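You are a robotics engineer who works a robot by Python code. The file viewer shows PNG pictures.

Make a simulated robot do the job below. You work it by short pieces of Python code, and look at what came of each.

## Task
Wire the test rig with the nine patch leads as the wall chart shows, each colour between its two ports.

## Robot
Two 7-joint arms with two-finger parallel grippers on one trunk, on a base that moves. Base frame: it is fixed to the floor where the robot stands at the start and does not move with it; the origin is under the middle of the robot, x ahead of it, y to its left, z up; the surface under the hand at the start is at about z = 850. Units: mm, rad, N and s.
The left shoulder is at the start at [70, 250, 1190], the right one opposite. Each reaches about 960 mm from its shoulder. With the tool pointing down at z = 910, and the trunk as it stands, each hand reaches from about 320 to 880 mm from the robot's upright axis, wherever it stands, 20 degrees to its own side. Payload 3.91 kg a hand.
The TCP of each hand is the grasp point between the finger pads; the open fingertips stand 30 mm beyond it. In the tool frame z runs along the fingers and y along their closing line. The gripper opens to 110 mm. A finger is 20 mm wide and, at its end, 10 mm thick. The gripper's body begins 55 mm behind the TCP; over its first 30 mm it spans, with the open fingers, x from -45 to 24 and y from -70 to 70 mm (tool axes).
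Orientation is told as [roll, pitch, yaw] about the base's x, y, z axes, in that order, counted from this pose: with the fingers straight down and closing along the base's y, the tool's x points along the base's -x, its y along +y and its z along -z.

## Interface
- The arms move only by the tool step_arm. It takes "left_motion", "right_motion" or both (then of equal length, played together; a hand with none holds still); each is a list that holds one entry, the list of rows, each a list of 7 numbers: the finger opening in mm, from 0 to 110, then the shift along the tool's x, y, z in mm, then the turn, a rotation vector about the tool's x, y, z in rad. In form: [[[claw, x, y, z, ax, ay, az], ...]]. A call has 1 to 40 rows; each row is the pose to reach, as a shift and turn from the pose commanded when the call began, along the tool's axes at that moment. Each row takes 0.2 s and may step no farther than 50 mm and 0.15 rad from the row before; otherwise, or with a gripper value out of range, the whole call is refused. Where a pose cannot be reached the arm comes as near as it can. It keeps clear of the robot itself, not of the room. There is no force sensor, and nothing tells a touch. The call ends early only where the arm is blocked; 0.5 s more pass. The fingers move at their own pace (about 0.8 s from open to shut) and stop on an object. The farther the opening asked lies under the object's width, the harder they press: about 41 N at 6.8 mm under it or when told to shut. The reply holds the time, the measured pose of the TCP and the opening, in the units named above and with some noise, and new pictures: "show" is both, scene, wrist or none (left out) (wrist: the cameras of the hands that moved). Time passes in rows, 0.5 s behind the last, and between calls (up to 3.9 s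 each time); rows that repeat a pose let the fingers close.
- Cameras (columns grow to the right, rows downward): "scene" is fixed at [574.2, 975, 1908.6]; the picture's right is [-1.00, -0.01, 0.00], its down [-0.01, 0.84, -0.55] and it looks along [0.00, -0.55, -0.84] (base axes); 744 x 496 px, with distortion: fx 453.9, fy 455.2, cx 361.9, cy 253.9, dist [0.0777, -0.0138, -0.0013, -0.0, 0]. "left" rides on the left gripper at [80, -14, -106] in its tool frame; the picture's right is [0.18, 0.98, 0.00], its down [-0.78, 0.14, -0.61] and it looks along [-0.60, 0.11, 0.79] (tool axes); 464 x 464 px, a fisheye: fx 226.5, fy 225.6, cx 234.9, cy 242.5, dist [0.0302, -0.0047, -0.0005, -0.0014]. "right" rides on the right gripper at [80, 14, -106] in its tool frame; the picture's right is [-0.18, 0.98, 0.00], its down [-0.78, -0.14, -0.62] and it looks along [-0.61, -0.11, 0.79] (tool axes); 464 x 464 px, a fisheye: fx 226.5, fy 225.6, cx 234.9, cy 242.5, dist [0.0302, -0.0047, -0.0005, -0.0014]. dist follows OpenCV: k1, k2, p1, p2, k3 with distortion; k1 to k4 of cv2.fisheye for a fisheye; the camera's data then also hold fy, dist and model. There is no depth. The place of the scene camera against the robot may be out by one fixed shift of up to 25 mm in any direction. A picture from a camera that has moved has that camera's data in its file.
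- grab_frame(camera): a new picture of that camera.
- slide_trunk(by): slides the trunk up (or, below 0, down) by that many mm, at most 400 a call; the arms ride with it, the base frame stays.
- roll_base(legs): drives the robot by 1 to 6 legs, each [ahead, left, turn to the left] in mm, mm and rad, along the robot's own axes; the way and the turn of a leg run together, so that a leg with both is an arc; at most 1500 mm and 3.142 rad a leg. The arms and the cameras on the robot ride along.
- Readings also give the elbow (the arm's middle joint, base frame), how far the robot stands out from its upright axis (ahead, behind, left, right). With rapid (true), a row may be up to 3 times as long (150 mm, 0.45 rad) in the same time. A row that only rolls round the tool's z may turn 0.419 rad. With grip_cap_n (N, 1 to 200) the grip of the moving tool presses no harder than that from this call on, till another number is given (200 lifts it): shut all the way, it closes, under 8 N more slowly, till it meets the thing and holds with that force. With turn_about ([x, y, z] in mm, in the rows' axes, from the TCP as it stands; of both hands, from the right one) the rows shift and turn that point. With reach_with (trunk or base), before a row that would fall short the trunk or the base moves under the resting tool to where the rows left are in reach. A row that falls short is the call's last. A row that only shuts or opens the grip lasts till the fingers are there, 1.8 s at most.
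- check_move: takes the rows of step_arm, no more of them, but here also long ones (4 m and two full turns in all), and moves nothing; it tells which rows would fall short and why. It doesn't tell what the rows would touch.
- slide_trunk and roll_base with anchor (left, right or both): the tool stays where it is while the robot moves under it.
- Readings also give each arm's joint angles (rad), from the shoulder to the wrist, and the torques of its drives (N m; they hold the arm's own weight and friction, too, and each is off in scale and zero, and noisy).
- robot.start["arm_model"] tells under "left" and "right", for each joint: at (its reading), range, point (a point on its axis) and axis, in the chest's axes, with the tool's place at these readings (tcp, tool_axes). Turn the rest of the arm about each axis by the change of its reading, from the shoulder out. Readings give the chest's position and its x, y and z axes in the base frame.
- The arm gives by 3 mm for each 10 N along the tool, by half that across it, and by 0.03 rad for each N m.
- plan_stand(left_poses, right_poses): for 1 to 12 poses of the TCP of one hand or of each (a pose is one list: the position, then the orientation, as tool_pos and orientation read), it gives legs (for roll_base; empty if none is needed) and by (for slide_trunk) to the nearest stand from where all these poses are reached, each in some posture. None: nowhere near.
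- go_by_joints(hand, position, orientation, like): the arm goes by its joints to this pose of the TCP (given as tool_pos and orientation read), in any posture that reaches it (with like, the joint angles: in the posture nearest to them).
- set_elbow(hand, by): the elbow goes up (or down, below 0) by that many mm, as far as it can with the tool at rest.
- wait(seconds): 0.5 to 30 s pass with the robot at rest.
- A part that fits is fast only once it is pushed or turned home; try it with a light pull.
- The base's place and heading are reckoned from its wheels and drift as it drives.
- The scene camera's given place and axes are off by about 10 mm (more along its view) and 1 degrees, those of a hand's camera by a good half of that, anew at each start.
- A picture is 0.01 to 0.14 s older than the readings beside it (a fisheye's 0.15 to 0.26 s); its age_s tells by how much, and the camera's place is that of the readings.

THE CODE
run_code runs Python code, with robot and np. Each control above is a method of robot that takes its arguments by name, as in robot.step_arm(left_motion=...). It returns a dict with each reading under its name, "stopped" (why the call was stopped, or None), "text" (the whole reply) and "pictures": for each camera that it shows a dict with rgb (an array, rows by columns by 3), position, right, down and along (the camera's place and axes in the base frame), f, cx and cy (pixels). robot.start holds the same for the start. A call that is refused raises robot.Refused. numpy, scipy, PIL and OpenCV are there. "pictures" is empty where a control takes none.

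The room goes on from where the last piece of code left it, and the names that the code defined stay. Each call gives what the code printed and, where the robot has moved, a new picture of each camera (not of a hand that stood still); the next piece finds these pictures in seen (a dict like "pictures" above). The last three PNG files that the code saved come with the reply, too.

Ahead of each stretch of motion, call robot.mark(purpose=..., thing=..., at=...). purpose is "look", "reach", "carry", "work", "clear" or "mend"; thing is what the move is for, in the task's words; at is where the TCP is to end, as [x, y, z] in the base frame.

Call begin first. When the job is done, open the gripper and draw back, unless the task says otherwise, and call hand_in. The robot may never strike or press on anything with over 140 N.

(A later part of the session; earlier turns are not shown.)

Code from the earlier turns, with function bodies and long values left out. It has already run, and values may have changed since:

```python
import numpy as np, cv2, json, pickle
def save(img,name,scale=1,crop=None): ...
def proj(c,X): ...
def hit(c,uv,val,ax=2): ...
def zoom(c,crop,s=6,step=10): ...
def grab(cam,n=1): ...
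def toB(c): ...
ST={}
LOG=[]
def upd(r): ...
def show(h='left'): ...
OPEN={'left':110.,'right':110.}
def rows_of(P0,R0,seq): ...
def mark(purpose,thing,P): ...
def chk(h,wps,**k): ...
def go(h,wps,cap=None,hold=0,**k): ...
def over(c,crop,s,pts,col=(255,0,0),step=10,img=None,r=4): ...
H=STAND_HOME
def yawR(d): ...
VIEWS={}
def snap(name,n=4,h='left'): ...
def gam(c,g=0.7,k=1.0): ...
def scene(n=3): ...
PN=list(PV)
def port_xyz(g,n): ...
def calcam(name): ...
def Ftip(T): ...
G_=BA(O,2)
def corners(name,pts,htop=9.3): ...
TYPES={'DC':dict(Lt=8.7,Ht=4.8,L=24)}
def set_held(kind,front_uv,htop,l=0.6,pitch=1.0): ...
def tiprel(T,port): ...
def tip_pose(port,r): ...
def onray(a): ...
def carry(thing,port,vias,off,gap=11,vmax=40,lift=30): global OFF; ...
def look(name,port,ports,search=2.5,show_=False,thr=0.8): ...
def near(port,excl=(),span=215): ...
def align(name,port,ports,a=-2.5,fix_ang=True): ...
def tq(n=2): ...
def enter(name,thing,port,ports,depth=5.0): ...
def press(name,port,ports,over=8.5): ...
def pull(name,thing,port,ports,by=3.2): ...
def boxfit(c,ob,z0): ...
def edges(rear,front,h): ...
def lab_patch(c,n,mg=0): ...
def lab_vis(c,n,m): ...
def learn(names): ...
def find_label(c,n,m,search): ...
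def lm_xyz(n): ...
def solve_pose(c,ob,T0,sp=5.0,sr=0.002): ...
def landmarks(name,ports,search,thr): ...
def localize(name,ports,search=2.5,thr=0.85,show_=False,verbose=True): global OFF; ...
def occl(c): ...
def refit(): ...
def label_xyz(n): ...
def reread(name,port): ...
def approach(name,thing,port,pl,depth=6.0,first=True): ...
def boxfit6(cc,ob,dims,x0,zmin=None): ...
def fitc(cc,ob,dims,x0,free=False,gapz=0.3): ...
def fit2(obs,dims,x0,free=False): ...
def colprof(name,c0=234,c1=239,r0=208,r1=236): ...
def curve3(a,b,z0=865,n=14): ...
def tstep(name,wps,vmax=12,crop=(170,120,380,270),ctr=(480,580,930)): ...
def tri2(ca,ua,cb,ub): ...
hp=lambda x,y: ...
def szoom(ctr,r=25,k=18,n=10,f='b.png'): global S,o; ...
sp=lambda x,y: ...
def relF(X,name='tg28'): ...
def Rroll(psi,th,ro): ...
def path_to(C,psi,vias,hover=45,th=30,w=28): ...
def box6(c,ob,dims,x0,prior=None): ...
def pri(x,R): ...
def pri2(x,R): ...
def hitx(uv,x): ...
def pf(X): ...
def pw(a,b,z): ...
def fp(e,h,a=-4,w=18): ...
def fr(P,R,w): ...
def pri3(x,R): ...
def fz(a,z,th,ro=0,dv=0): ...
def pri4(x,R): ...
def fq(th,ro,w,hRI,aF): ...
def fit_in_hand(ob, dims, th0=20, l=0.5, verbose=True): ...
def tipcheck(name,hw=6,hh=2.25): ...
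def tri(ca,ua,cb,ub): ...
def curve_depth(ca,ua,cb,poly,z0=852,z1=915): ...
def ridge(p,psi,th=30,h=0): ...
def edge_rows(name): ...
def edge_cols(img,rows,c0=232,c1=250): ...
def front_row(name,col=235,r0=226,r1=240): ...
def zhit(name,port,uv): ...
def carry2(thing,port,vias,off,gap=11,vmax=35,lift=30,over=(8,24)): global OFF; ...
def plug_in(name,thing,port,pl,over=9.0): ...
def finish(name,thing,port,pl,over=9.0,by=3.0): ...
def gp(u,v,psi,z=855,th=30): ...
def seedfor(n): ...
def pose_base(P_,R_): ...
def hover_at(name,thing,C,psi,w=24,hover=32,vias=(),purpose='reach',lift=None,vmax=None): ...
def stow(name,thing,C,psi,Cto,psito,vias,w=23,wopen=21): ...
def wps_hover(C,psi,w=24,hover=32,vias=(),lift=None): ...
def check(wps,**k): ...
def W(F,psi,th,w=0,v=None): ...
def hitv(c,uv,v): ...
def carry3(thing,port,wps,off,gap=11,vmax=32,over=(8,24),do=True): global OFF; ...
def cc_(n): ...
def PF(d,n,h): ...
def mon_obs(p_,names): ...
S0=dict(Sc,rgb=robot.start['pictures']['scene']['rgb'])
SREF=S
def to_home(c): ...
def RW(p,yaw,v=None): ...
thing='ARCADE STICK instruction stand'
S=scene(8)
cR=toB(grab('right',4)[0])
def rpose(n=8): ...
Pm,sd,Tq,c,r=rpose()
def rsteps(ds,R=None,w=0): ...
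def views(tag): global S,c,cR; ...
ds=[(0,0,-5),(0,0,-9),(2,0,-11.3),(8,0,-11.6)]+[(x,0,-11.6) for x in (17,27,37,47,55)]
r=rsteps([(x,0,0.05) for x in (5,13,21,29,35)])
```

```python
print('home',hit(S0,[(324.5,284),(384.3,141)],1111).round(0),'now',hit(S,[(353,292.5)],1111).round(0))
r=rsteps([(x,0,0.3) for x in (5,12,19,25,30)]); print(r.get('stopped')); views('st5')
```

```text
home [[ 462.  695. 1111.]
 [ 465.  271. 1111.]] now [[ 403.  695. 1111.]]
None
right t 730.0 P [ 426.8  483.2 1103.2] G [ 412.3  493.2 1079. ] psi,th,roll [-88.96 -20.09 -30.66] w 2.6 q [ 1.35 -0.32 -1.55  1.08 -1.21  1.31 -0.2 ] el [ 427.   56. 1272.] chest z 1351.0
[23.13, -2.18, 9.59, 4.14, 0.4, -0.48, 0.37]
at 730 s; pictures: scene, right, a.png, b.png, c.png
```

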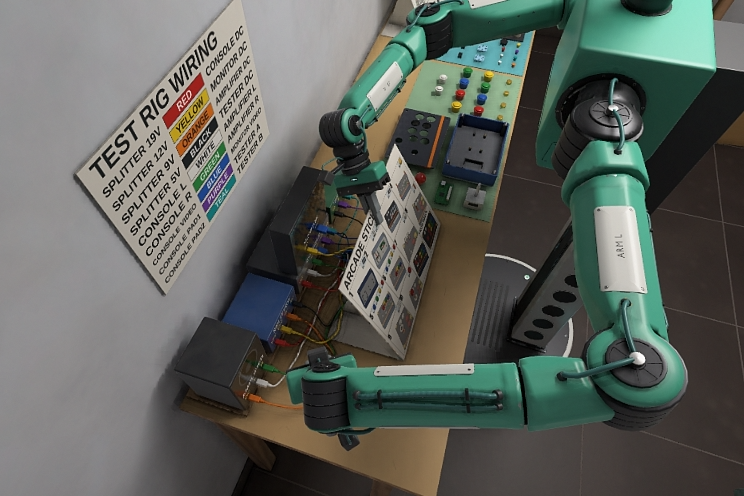

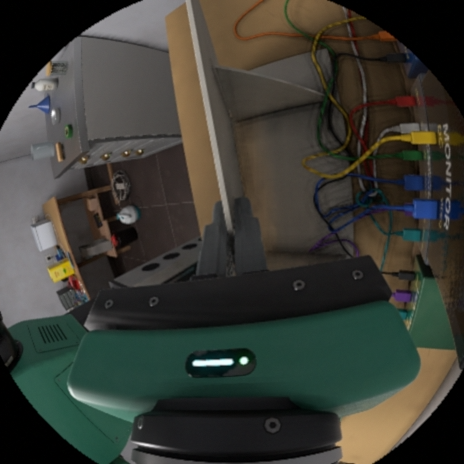

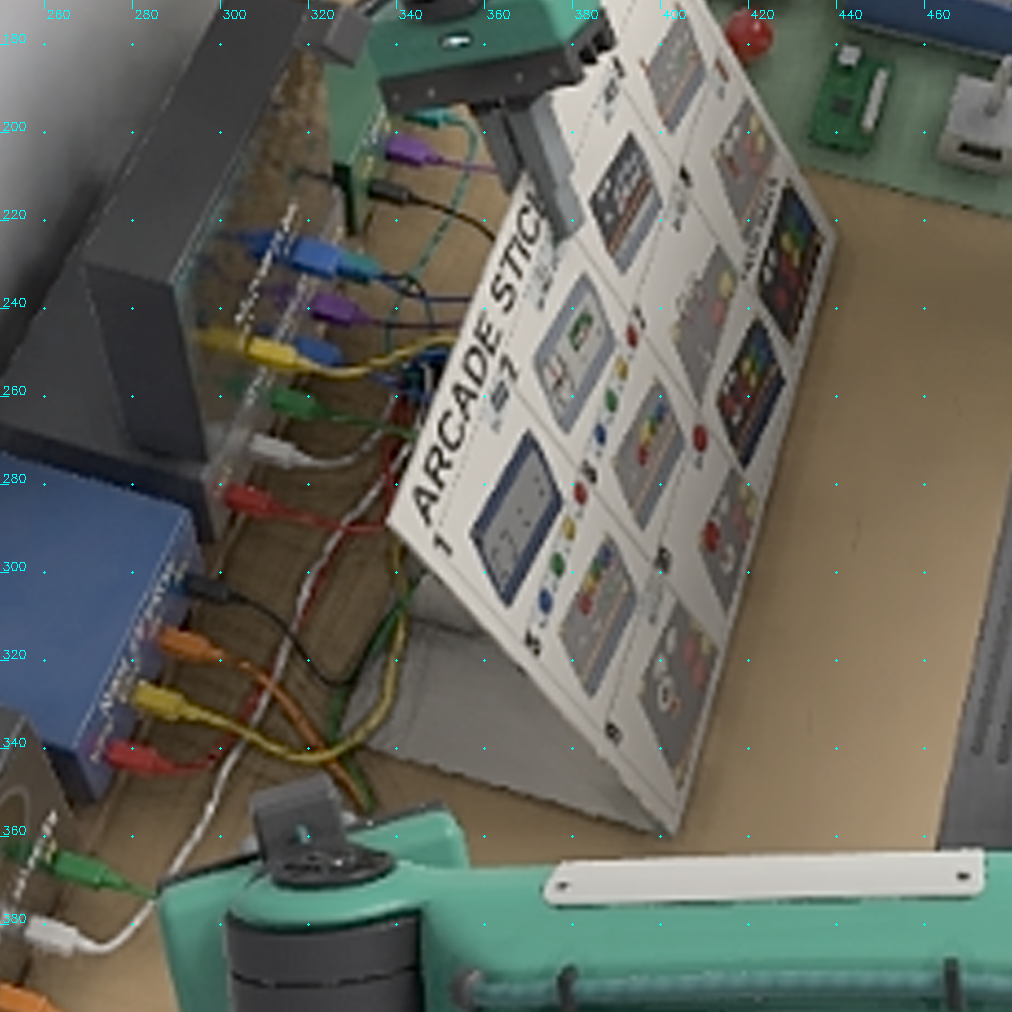

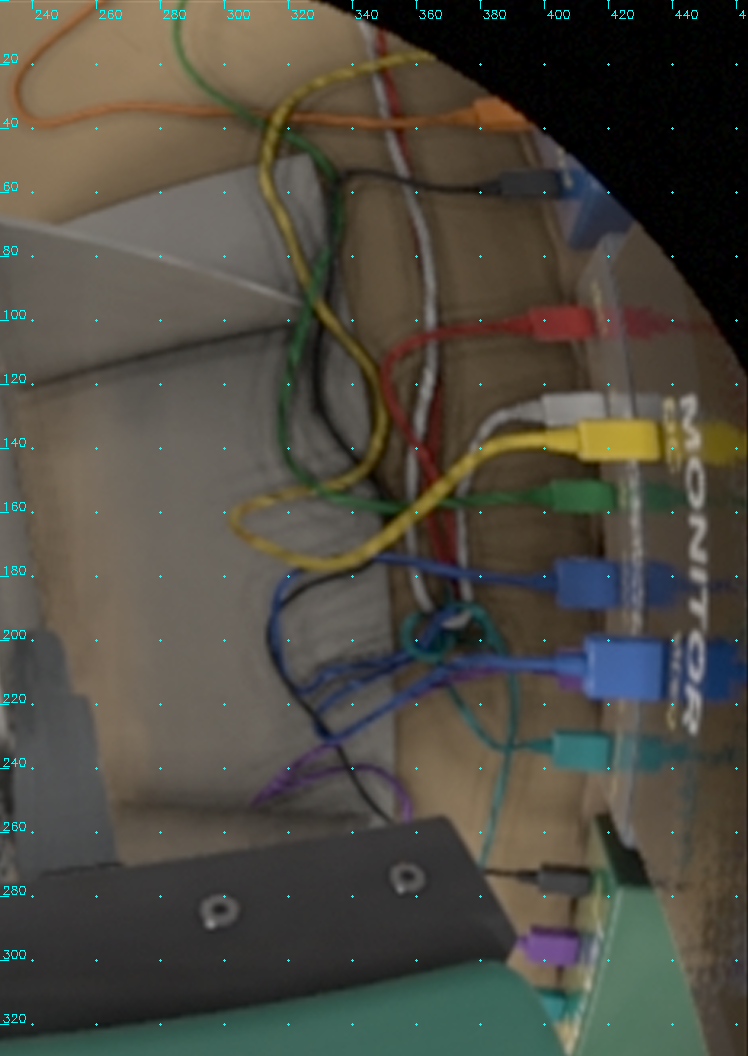

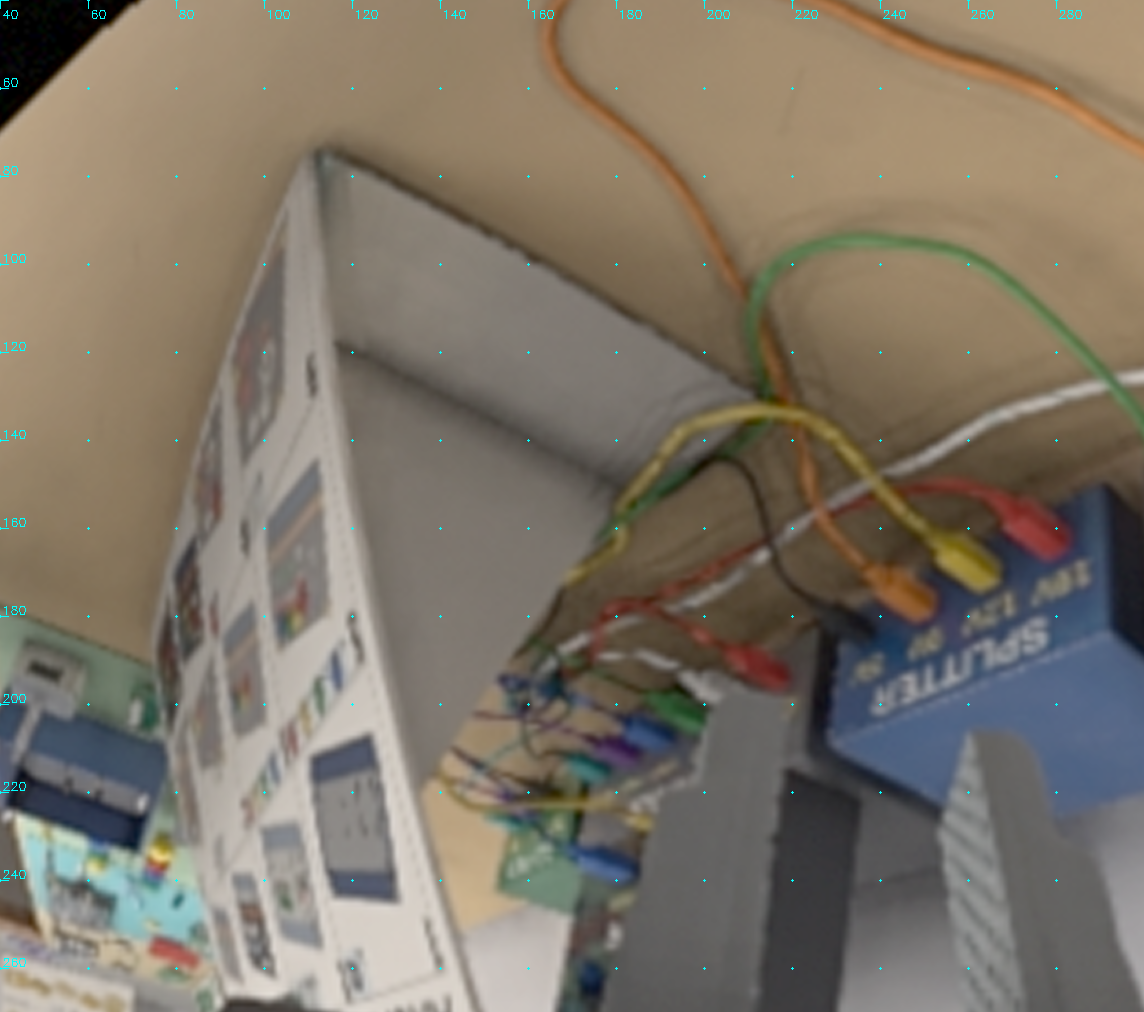

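```python
S=scene(16)
print('home',hit(S0,[(324.5,284)],1111).round(0),hit(S0,[(391,355.5)],852).round(0),'now',hit(S,[(337.8,288.5)],1111).round(0),hit(S,[(403.5,359)],852).round(0))
def plugshift(A_,B_,n):
    X=port_xyz(G_,n)+[-22,0,0]; p=proj(A_,[X])[0]+OFFPX; x,y=np.round(p).astype(int); r=5
    def f(c):
        a=c['rgb'].astype(np.float32); return a
    a=f(A_)[y-r:y+r+1,x-r-1:x+r+2]; b=f(B_)[y-r-3:y+r+4,x-r-4:x+r+5]
    m=cv2.matchTemplate(b,a,cv2.TM_CCOEFF_NORMED); j,i=np.unravel_index(m.argmax(),m.shape)
    g=lambda l,c_,r_:(l-r_)/(2*(l-2*c_+r_))
    if 0<i<6 and 0<j<6: return round(i-3+g(*m[j,i-1:i+2]),2),round(j-3+g(*m[j-1:j+2,i]),2),round(float(m.max()),2)
    return 'edge',float(m.max())
OFFPX=np.array([0,0])
pp=proj(S,[port_xyz(G_,n)+[-22,0,0] for n in PN])
save(np.hstack([np.array(over(gam(SREF),(240,180,365,410),4.6,pp,step=0)),np.array(zoom(gam(S),(240,180,365,410),4.6,0))]),'a.png')
for n in PN: print(n,plugshift(SREF,S,n))
```

```text
home [[ 462.  695. 1111.]] [[306. 693. 852.]] now [[ 434.  696. 1111.]] [[275. 692. 852.]]
ampDC (np.float64(-0.1), np.float64(0.08), 1.0)
ampL (np.float64(-0.15), np.float64(0.23), 1.0)
ampR (np.float64(0.17), np.float64(0.11), 0.95)
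19V (np.float64(-0.08), np.float64(0.3), 0.71)
12V (np.float64(-0.36), np.float64(0.31), 0.86)
9V (np.float64(-0.19), np.float64(0.25), 0.8)
5V (np.float64(0.64), np.float64(0.14), 0.64)
conDC (np.float64(0.04), np.float64(0.23), 0.58)
conL (np.float64(-0.18), np.float64(0.14), 0.89)
conR (np.float64(0.19), np.float64(0.17), 0.46)
conV (np.float64(-0.05), np.float64(0.06), 0.92)
PAD1 (np.float64(0.08), np.float64(0.04), 0.87)
PAD2 (np.float64(0.05), np.float64(-0.03), 0.93)
tDC (np.float64(0.07), np.float64(0.02), 0.99)
tA (np.float64(0.01), np.float64(-0.0), 0.99)
tB (np.float64(0.03), np.float64(0.15), 0.27)
monDC (np.float64(0.0), np.float64(0.01), 0.98)
monV (np.float64(0.03), np.float64(-0.07), 0.99)
at 730 s; pictures: a.png
```

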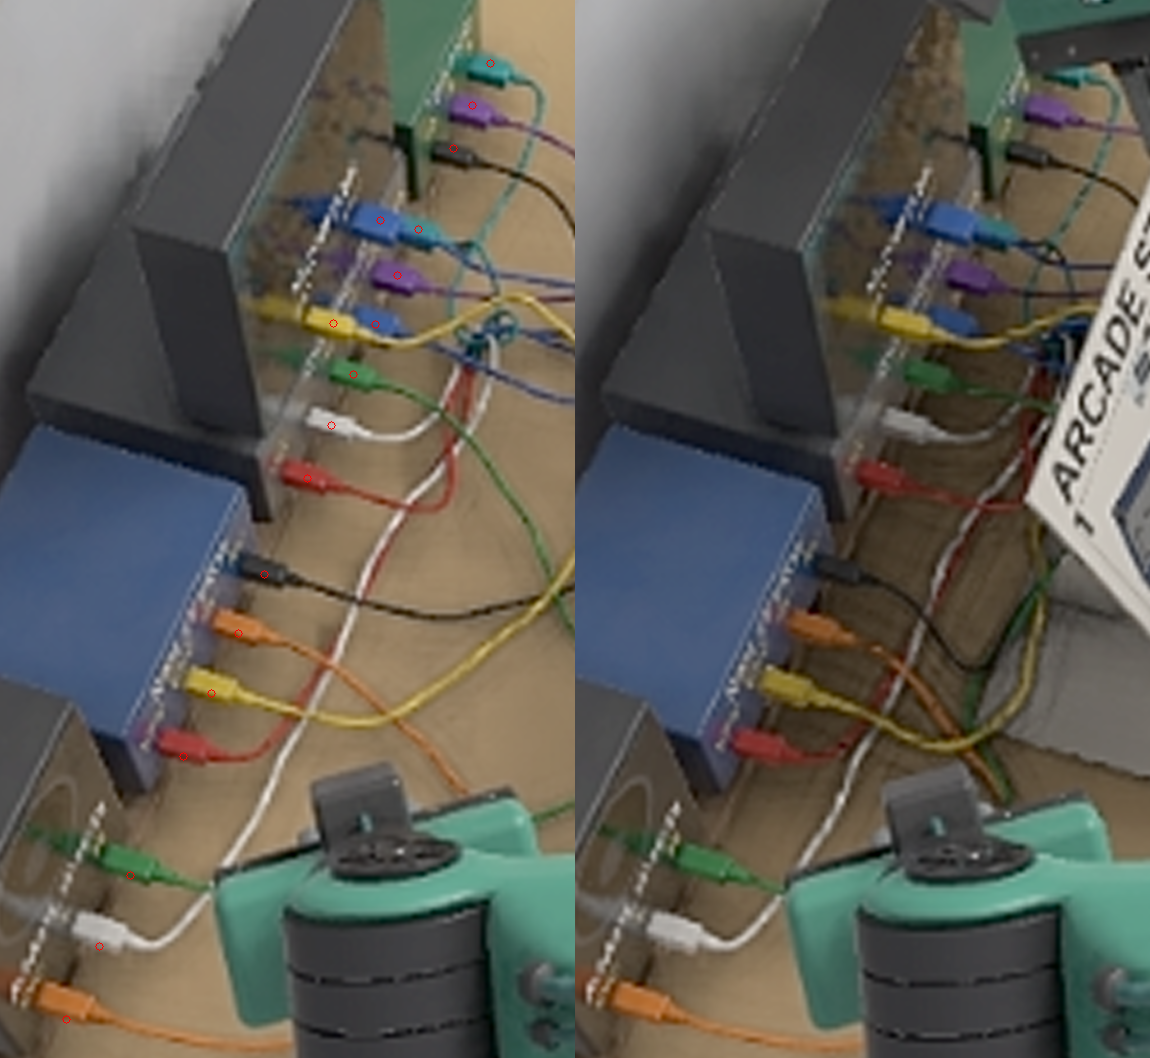

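```python
c=snap('st6',10)
save(np.vstack([np.array(zoom(gam(VIEWS[n],0.55,1.1),(165,140,295,225),8,10)) for n in ('out','st6')]),'a.png')
cR=toB(grab('right',10)[0]); save(zoom(gam(cR,0.5,1.1),(360,20,464,330),4,20),'b.png')
```

```text
at 730 s; pictures: a.png, b.png
```

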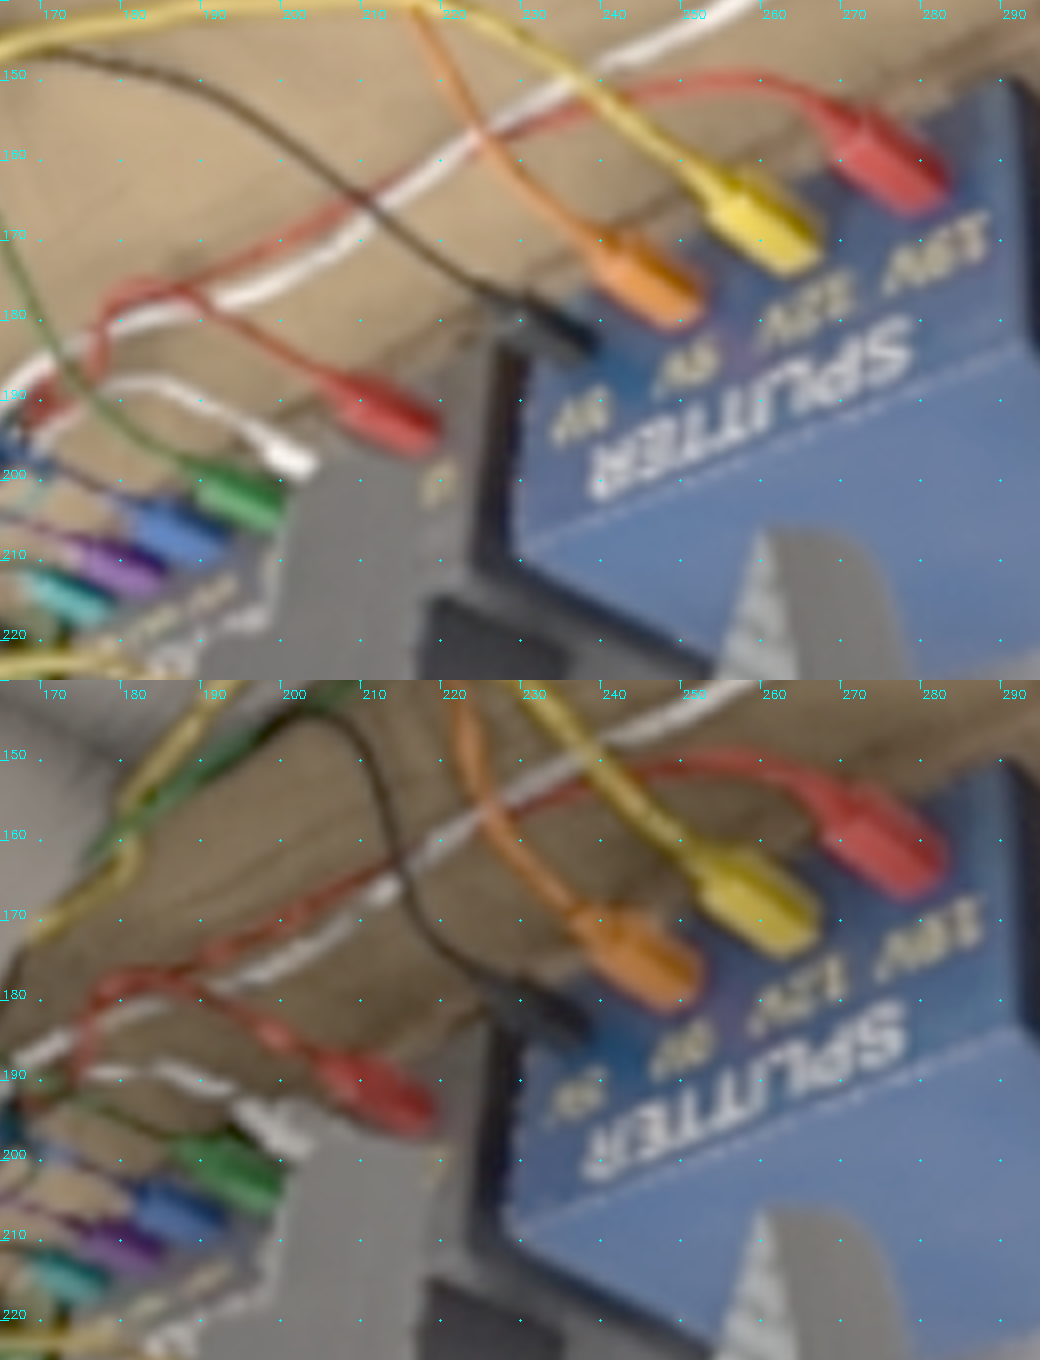

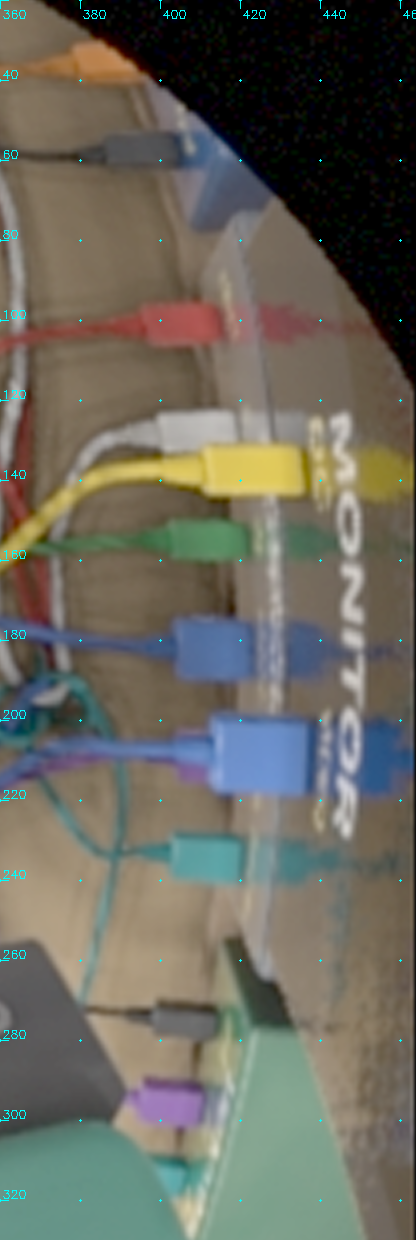

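```python
s=ST['right']; P0=s['P'].copy(); R0=s['R'].copy(); zt=R0[:,2]
Pend=np.array([400,230,1290.])
mark('clear',thing,Pend)
r=rsteps([(-2,0,0)],w=0); 
s=ST['right']; r=upd(robot.step_arm(right_motion=[[[24,0,0,0,0,0,0]]])); OPEN['right']=24.0; print(ST['right']['w'])
s=ST['right']
wr=[(s['P']-62*zt,s['R'],24,16),(np.array([440,380,1240.]),yawR(-5),24),(Pend,yawR(-15),24)]
seq=chk('right',wr); print(robot.check_move(right_motion=[rows_of(s['P'],s['R'],seq)])['text'][:200])
r=go('right',wr); print(r.get('stopped')); show('right')
S=scene(16); save(np.hstack([np.array(zoom(gam(S0),(230,0,560,410),2.2,0)),np.array(zoom(gam(S),(230,0,560,410),2.2,0))]),'a.png')
save(zoom(gam(S),(230,130,480,410),4,20),'b.png')
```

```text
23.9
13 rows; every row is in reach
every row is in reach
None
right t 734.1 P [ 398.9  230.4 1289.8] G [ 387.8  243.9 1265.4] psi,th,roll [-104.74  -19.84  -30.08] w 23.9 q [ 1.58  0.38 -1.34  1.92 -1.08  1.32  0.32] el [ 435. -215. 1364.] chest z 1355.0
at 734 s; pictures: scene, right, a.png, b.png
```

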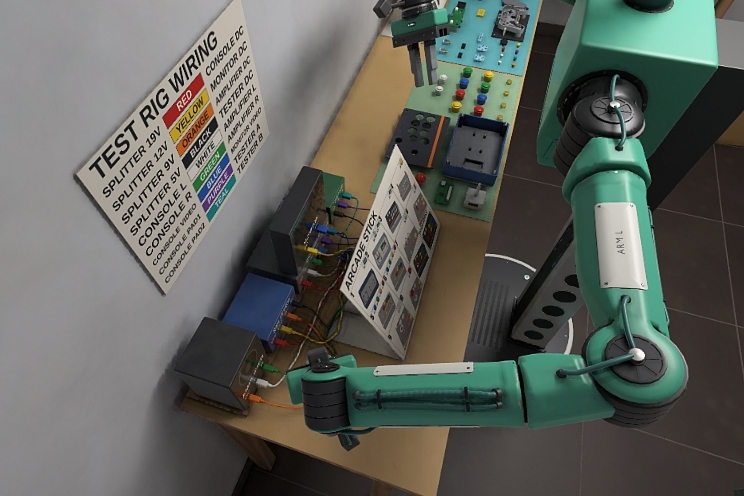

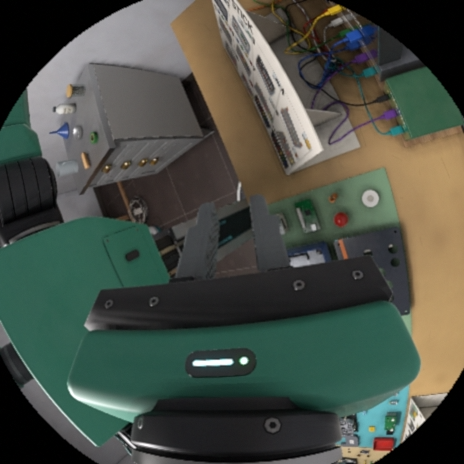

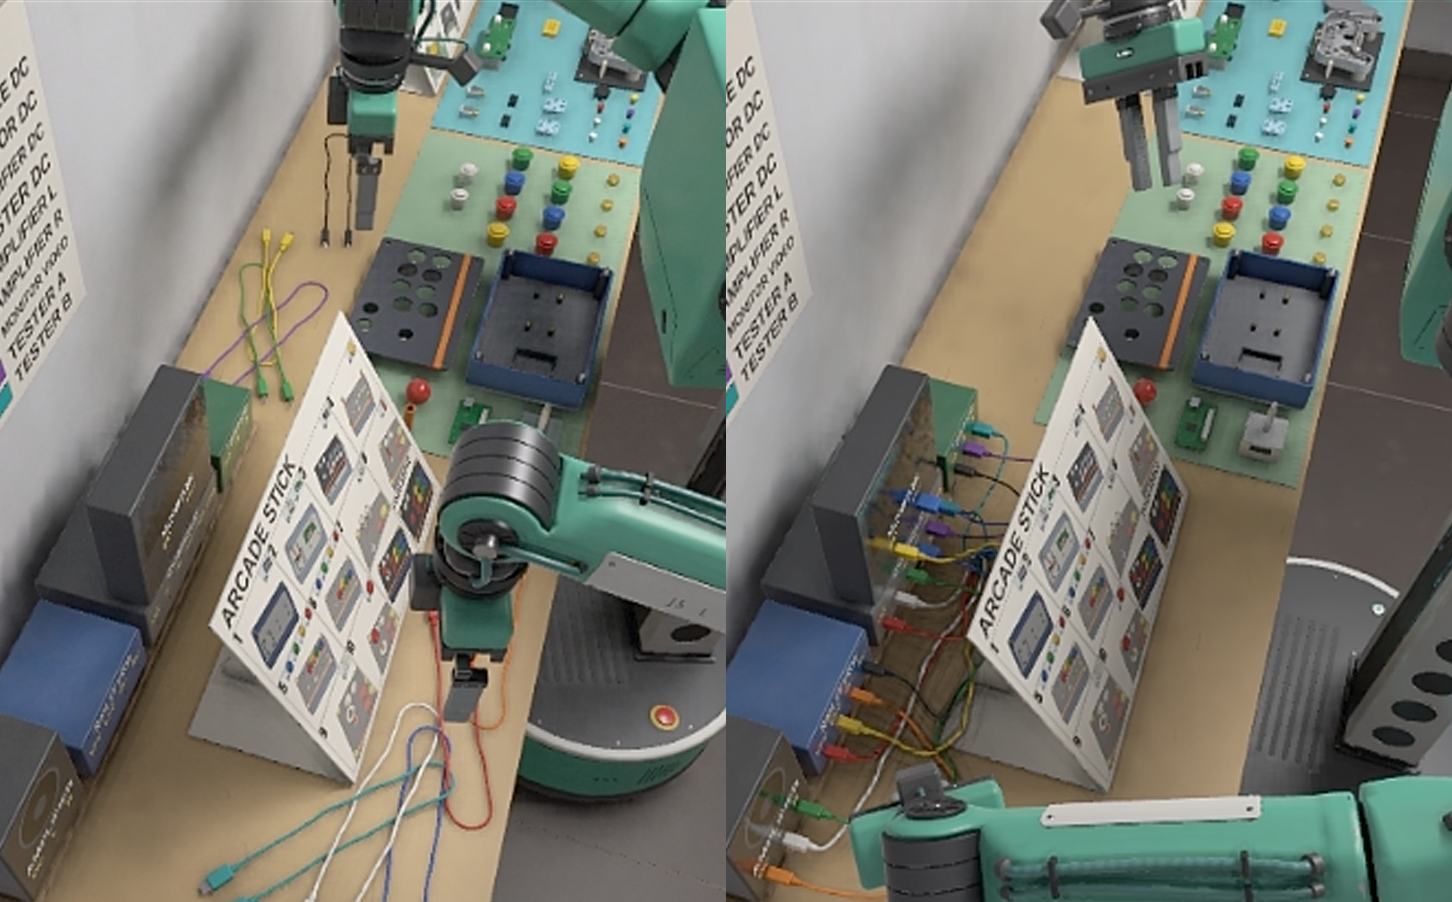

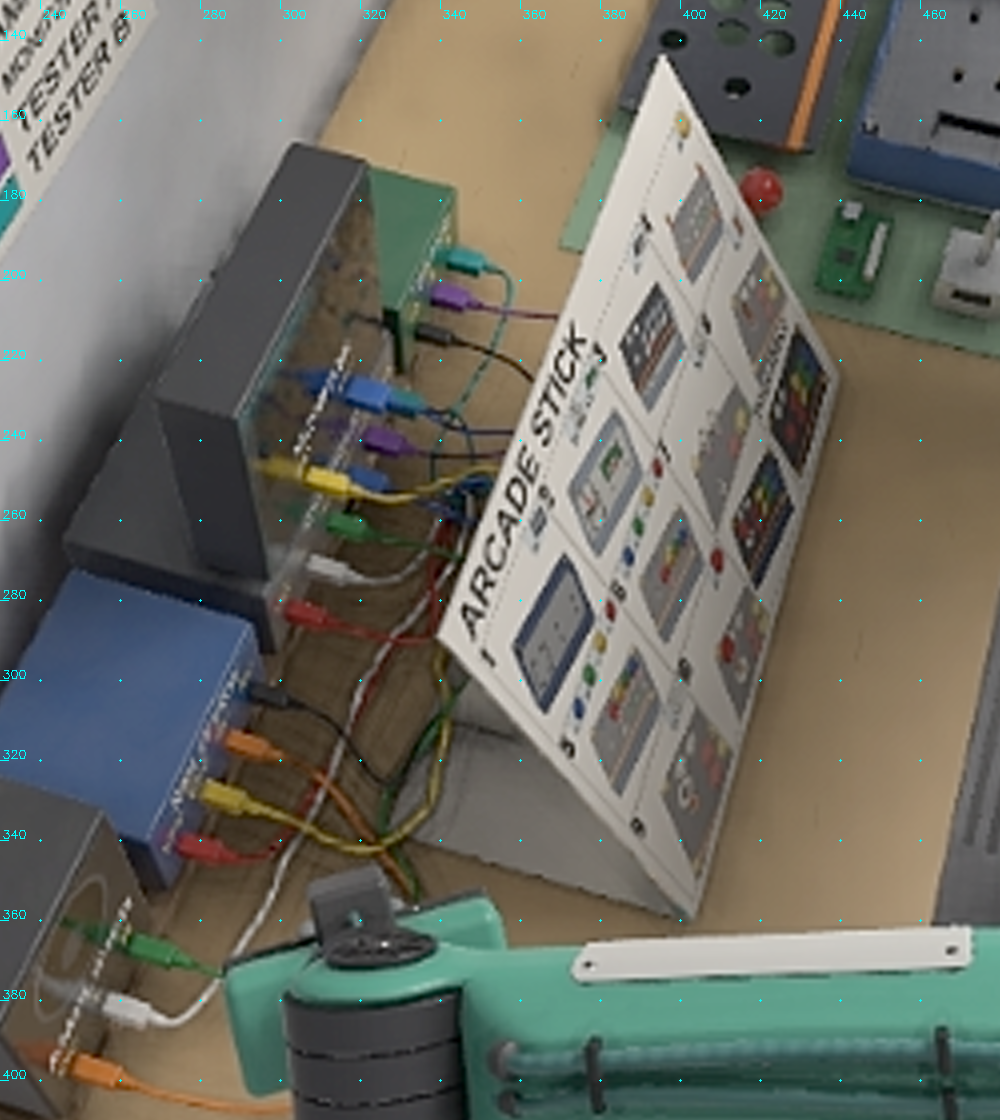

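```python
S1=S; upd(robot.wait(seconds=3)); S=scene(16)
print('stand home',hit(S0,[(324.5,284),(384.3,141)],1111).round(0).tolist(),'now',hit(S,[(339.3,289),(395.7,143.5)],1111).round(0).tolist())
print('foot home',hit(S0,[(391,355.5)],852).round(0),'now',hit(S,[(403.5,359.5)],852).round(0))
print({n:tuple(map(float,plugshift(S1,S,n)[:2])) for n in PN})
print('tB vs before the slide',plugshift(SREF,S,'tB'))
im=np.array(zoom(gam(VIEWS['g1_hang'],0.8),(115,10,350,190),5,0))[::-1,::-1]; save(np.ascontiguousarray(im),'a.png')
im=np.array(zoom(gam(VIEWS['b2_e'],0.6),(20,90,464,290),3.2,0))[::-1,::-1]; save(np.ascontiguousarray(im),'b.png')
c=snap('final',8); im=np.array(zoom(gam(c,0.6),(150,90,420,260),5,0))[::-1,::-1]; save(np.ascontiguousarray(im),'c.png')
```

```text
stand home [[462.0, 695.0, 1111.0], [465.0, 271.0, 1111.0]] now [[431.0, 696.0, 1111.0], [436.0, 270.0, 1111.0]]
foot home [[306. 693. 852.]] now [[275. 693. 852.]]
{'ampDC': (-0.09, 0.05), 'ampL': (-0.1, 0.19), 'ampR': (0.14, 0.04), '19V': (0.04, 0.03), '12V': (-0.02, 0.06), '9V': (0.02, 0.03), '5V': (-0.07, -0.02), 'conDC': (-0.02, -0.02), 'conL': (-0.0, 0.0), 'conR': (0.03, -0.01), 'conV': (-0.02, -0.01), 'PAD1': (0.03, 0.04), 'PAD2': (-0.02, -0.01), 'tDC': (0.01, 0.0), 'tA': (-0.02, -0.0), 'tB': (0.04, -0.04), 'monDC': (0.04, 0.0), 'monV': (0.03, -0.03)}
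tB vs before the slide (np.float64(0.04), np.float64(-0.06), 1.0)
at 737 s; pictures: scene, a.png, b.png, c.png
```

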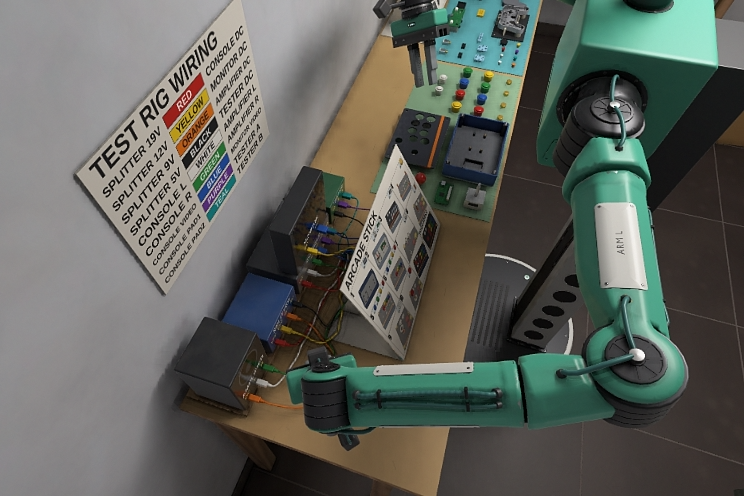

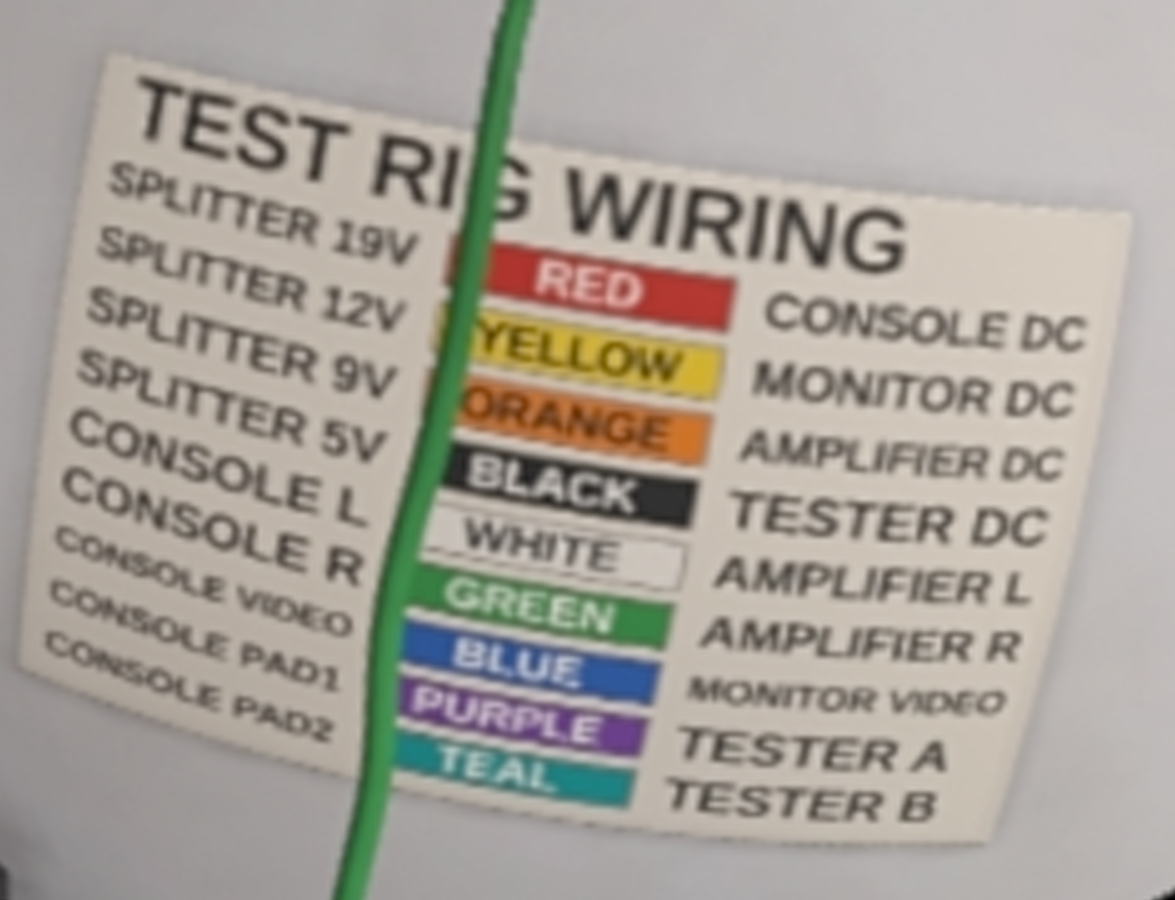

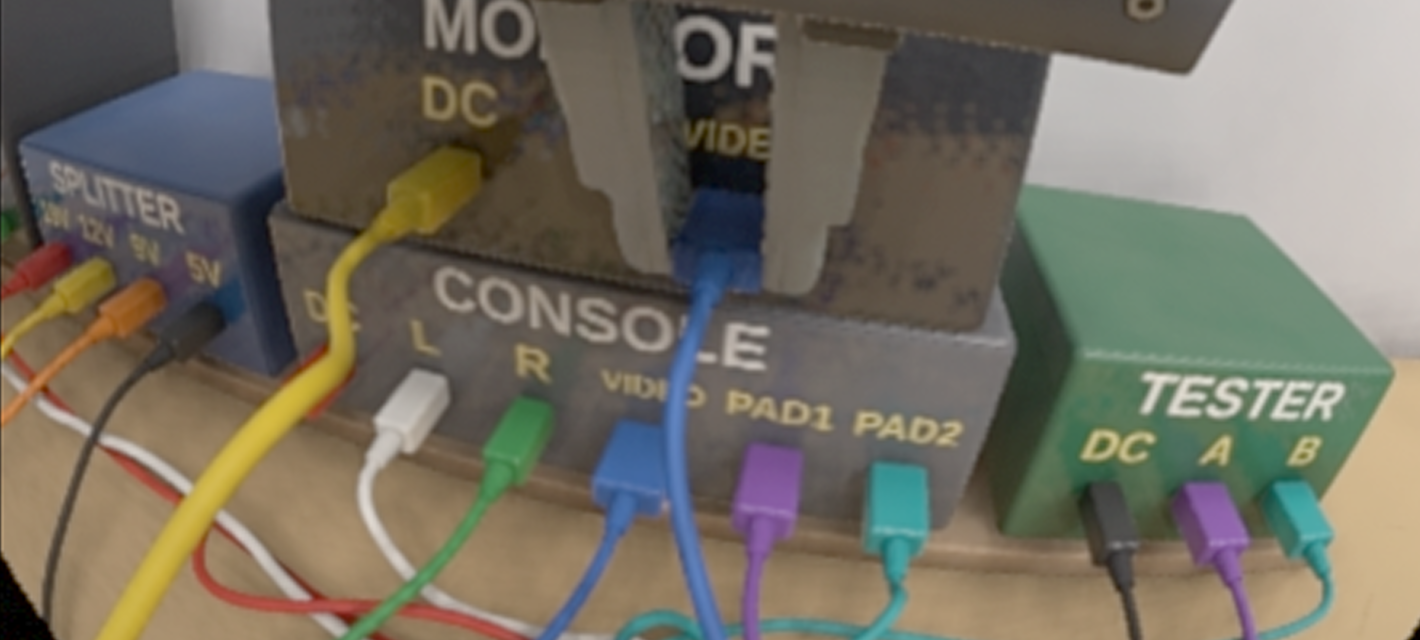

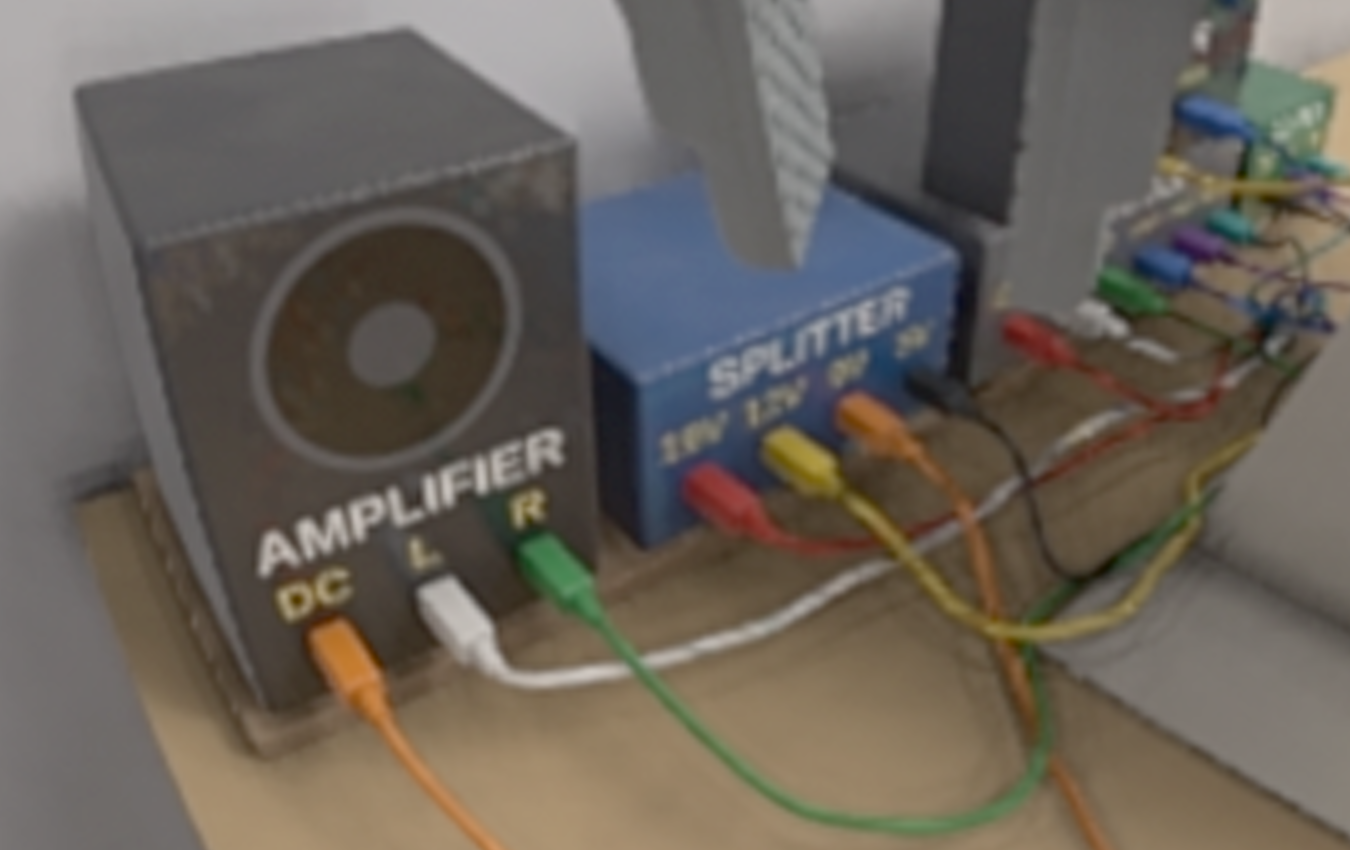

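```python
kind={n:'DC' for n in PN}; kind.update(conL='RCA',conR='RCA',ampL='RCA',ampR='RCA',conV='HDMI',monV='HDMI',PAD1='USB',PAD2='USB',tA='USB',tB='USB')
Wd=dict(DC=11,RCA=11.3,USB=15.7,HDMI=18.8)
def tile(view,n):
    c=calcam(view); X=port_xyz(G_,n); k=kind[n]; h=TYPES[k]['Ht']
    pts=[X+[a,b*Wd[k]/2,h] for a in(0,-25) for b in(-1,1)]; p=proj(c,pts); m=p.mean(0).round().astype(int)
    im=np.ascontiguousarray(np.array(over(gam(VIEWS[view],0.55,1.1),(m[0]-20,m[1]-20,m[0]+20,m[1]+20),6,p,step=0)))
    cv2.putText(im,n,(4,18),cv2.FONT_HERSHEY_SIMPLEX,0.6,(255,255,255),2); return im
L=[('y1_e','ampDC'),('y1_e','ampL'),('y1_e','ampR'),('y1_a','19V'),('y2_e','12V'),('y1_e','9V'),('y1_e','5V'),('y2_e','conDC'),('b2_e','conL'),('b2_e','conR'),('b2_e','conV'),('b2_e','PAD1'),('b2_e','PAD2'),('b2_e','tDC'),('b2_e','tA'),('b2_e','tB'),('b2_e','monDC'),('b2_e','monV')]
t=[tile(*x) for x in L]; save(np.vstack([np.hstack(t[i:i+6]) for i in(0,6,12)]),'a.png')
```

```text
at 737 s; pictures: a.png
```

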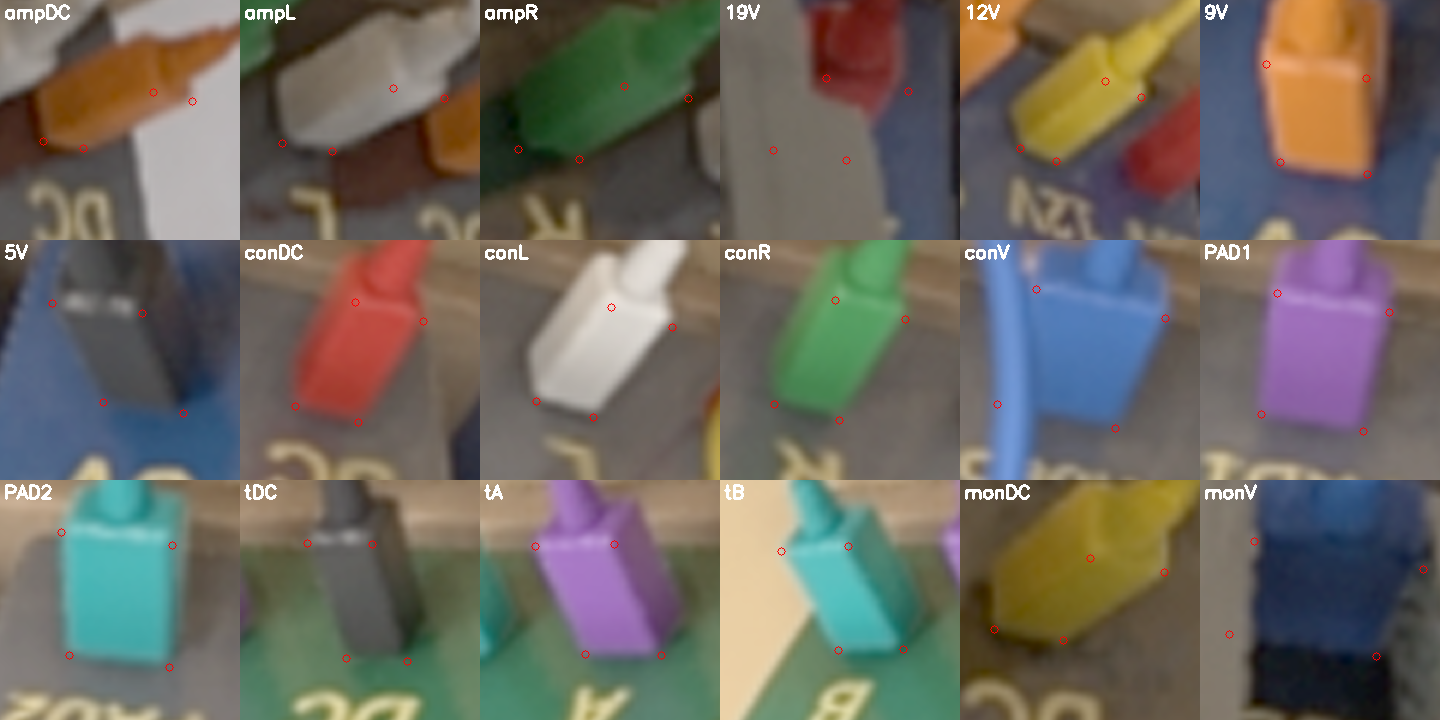

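```python
save(np.hstack([tile('g1_e','19V'),tile('y2_e','19V'),tile('k1_e','19V')]),'a.png'); print(ST['left']['w'],ST['right']['w'])
```

```text
26.6 23.9
at 737 s; pictures: a.png
```

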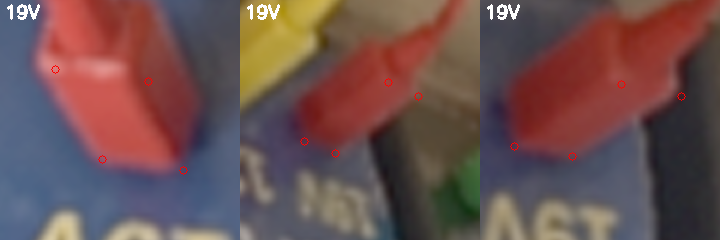

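```python
names=[n for n in ['white1_a','white1_e','o1_a','o1_e','g1_a','g1_e','o2_a','k1_a','k1_e','y1_e'] if n in VIEWS and n in G_['T']]
t=[]
for n in names:
    try:
        im=tile(n,'19V'); cv2.putText(im,'%s %d'%(n,VIEWS[n]['t']),(4,232),cv2.FONT_HERSHEY_SIMPLEX,0.55,(255,255,255),1); t.append(im)
    except Exception as e: print(n,e)
while len(t)%5: t.append(np.zeros_like(t[0]))
save(np.vstack([np.hstack(t[i:i+5]) for i in range(0,len(t),5)]),'a.png')
```

```text
at 737 s; pictures: a.png
```

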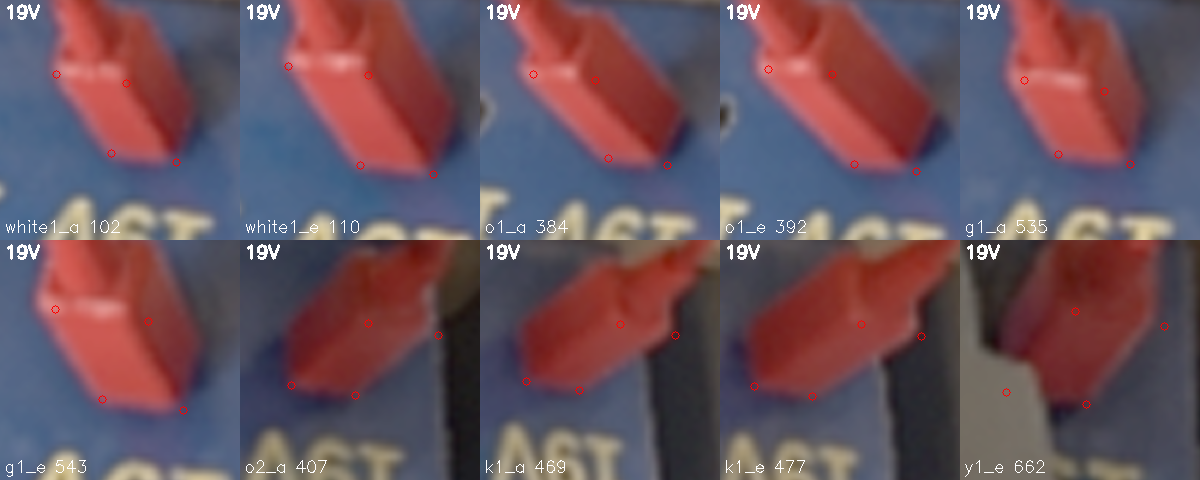

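Request:
hand_in()

```text
Handed in.
```

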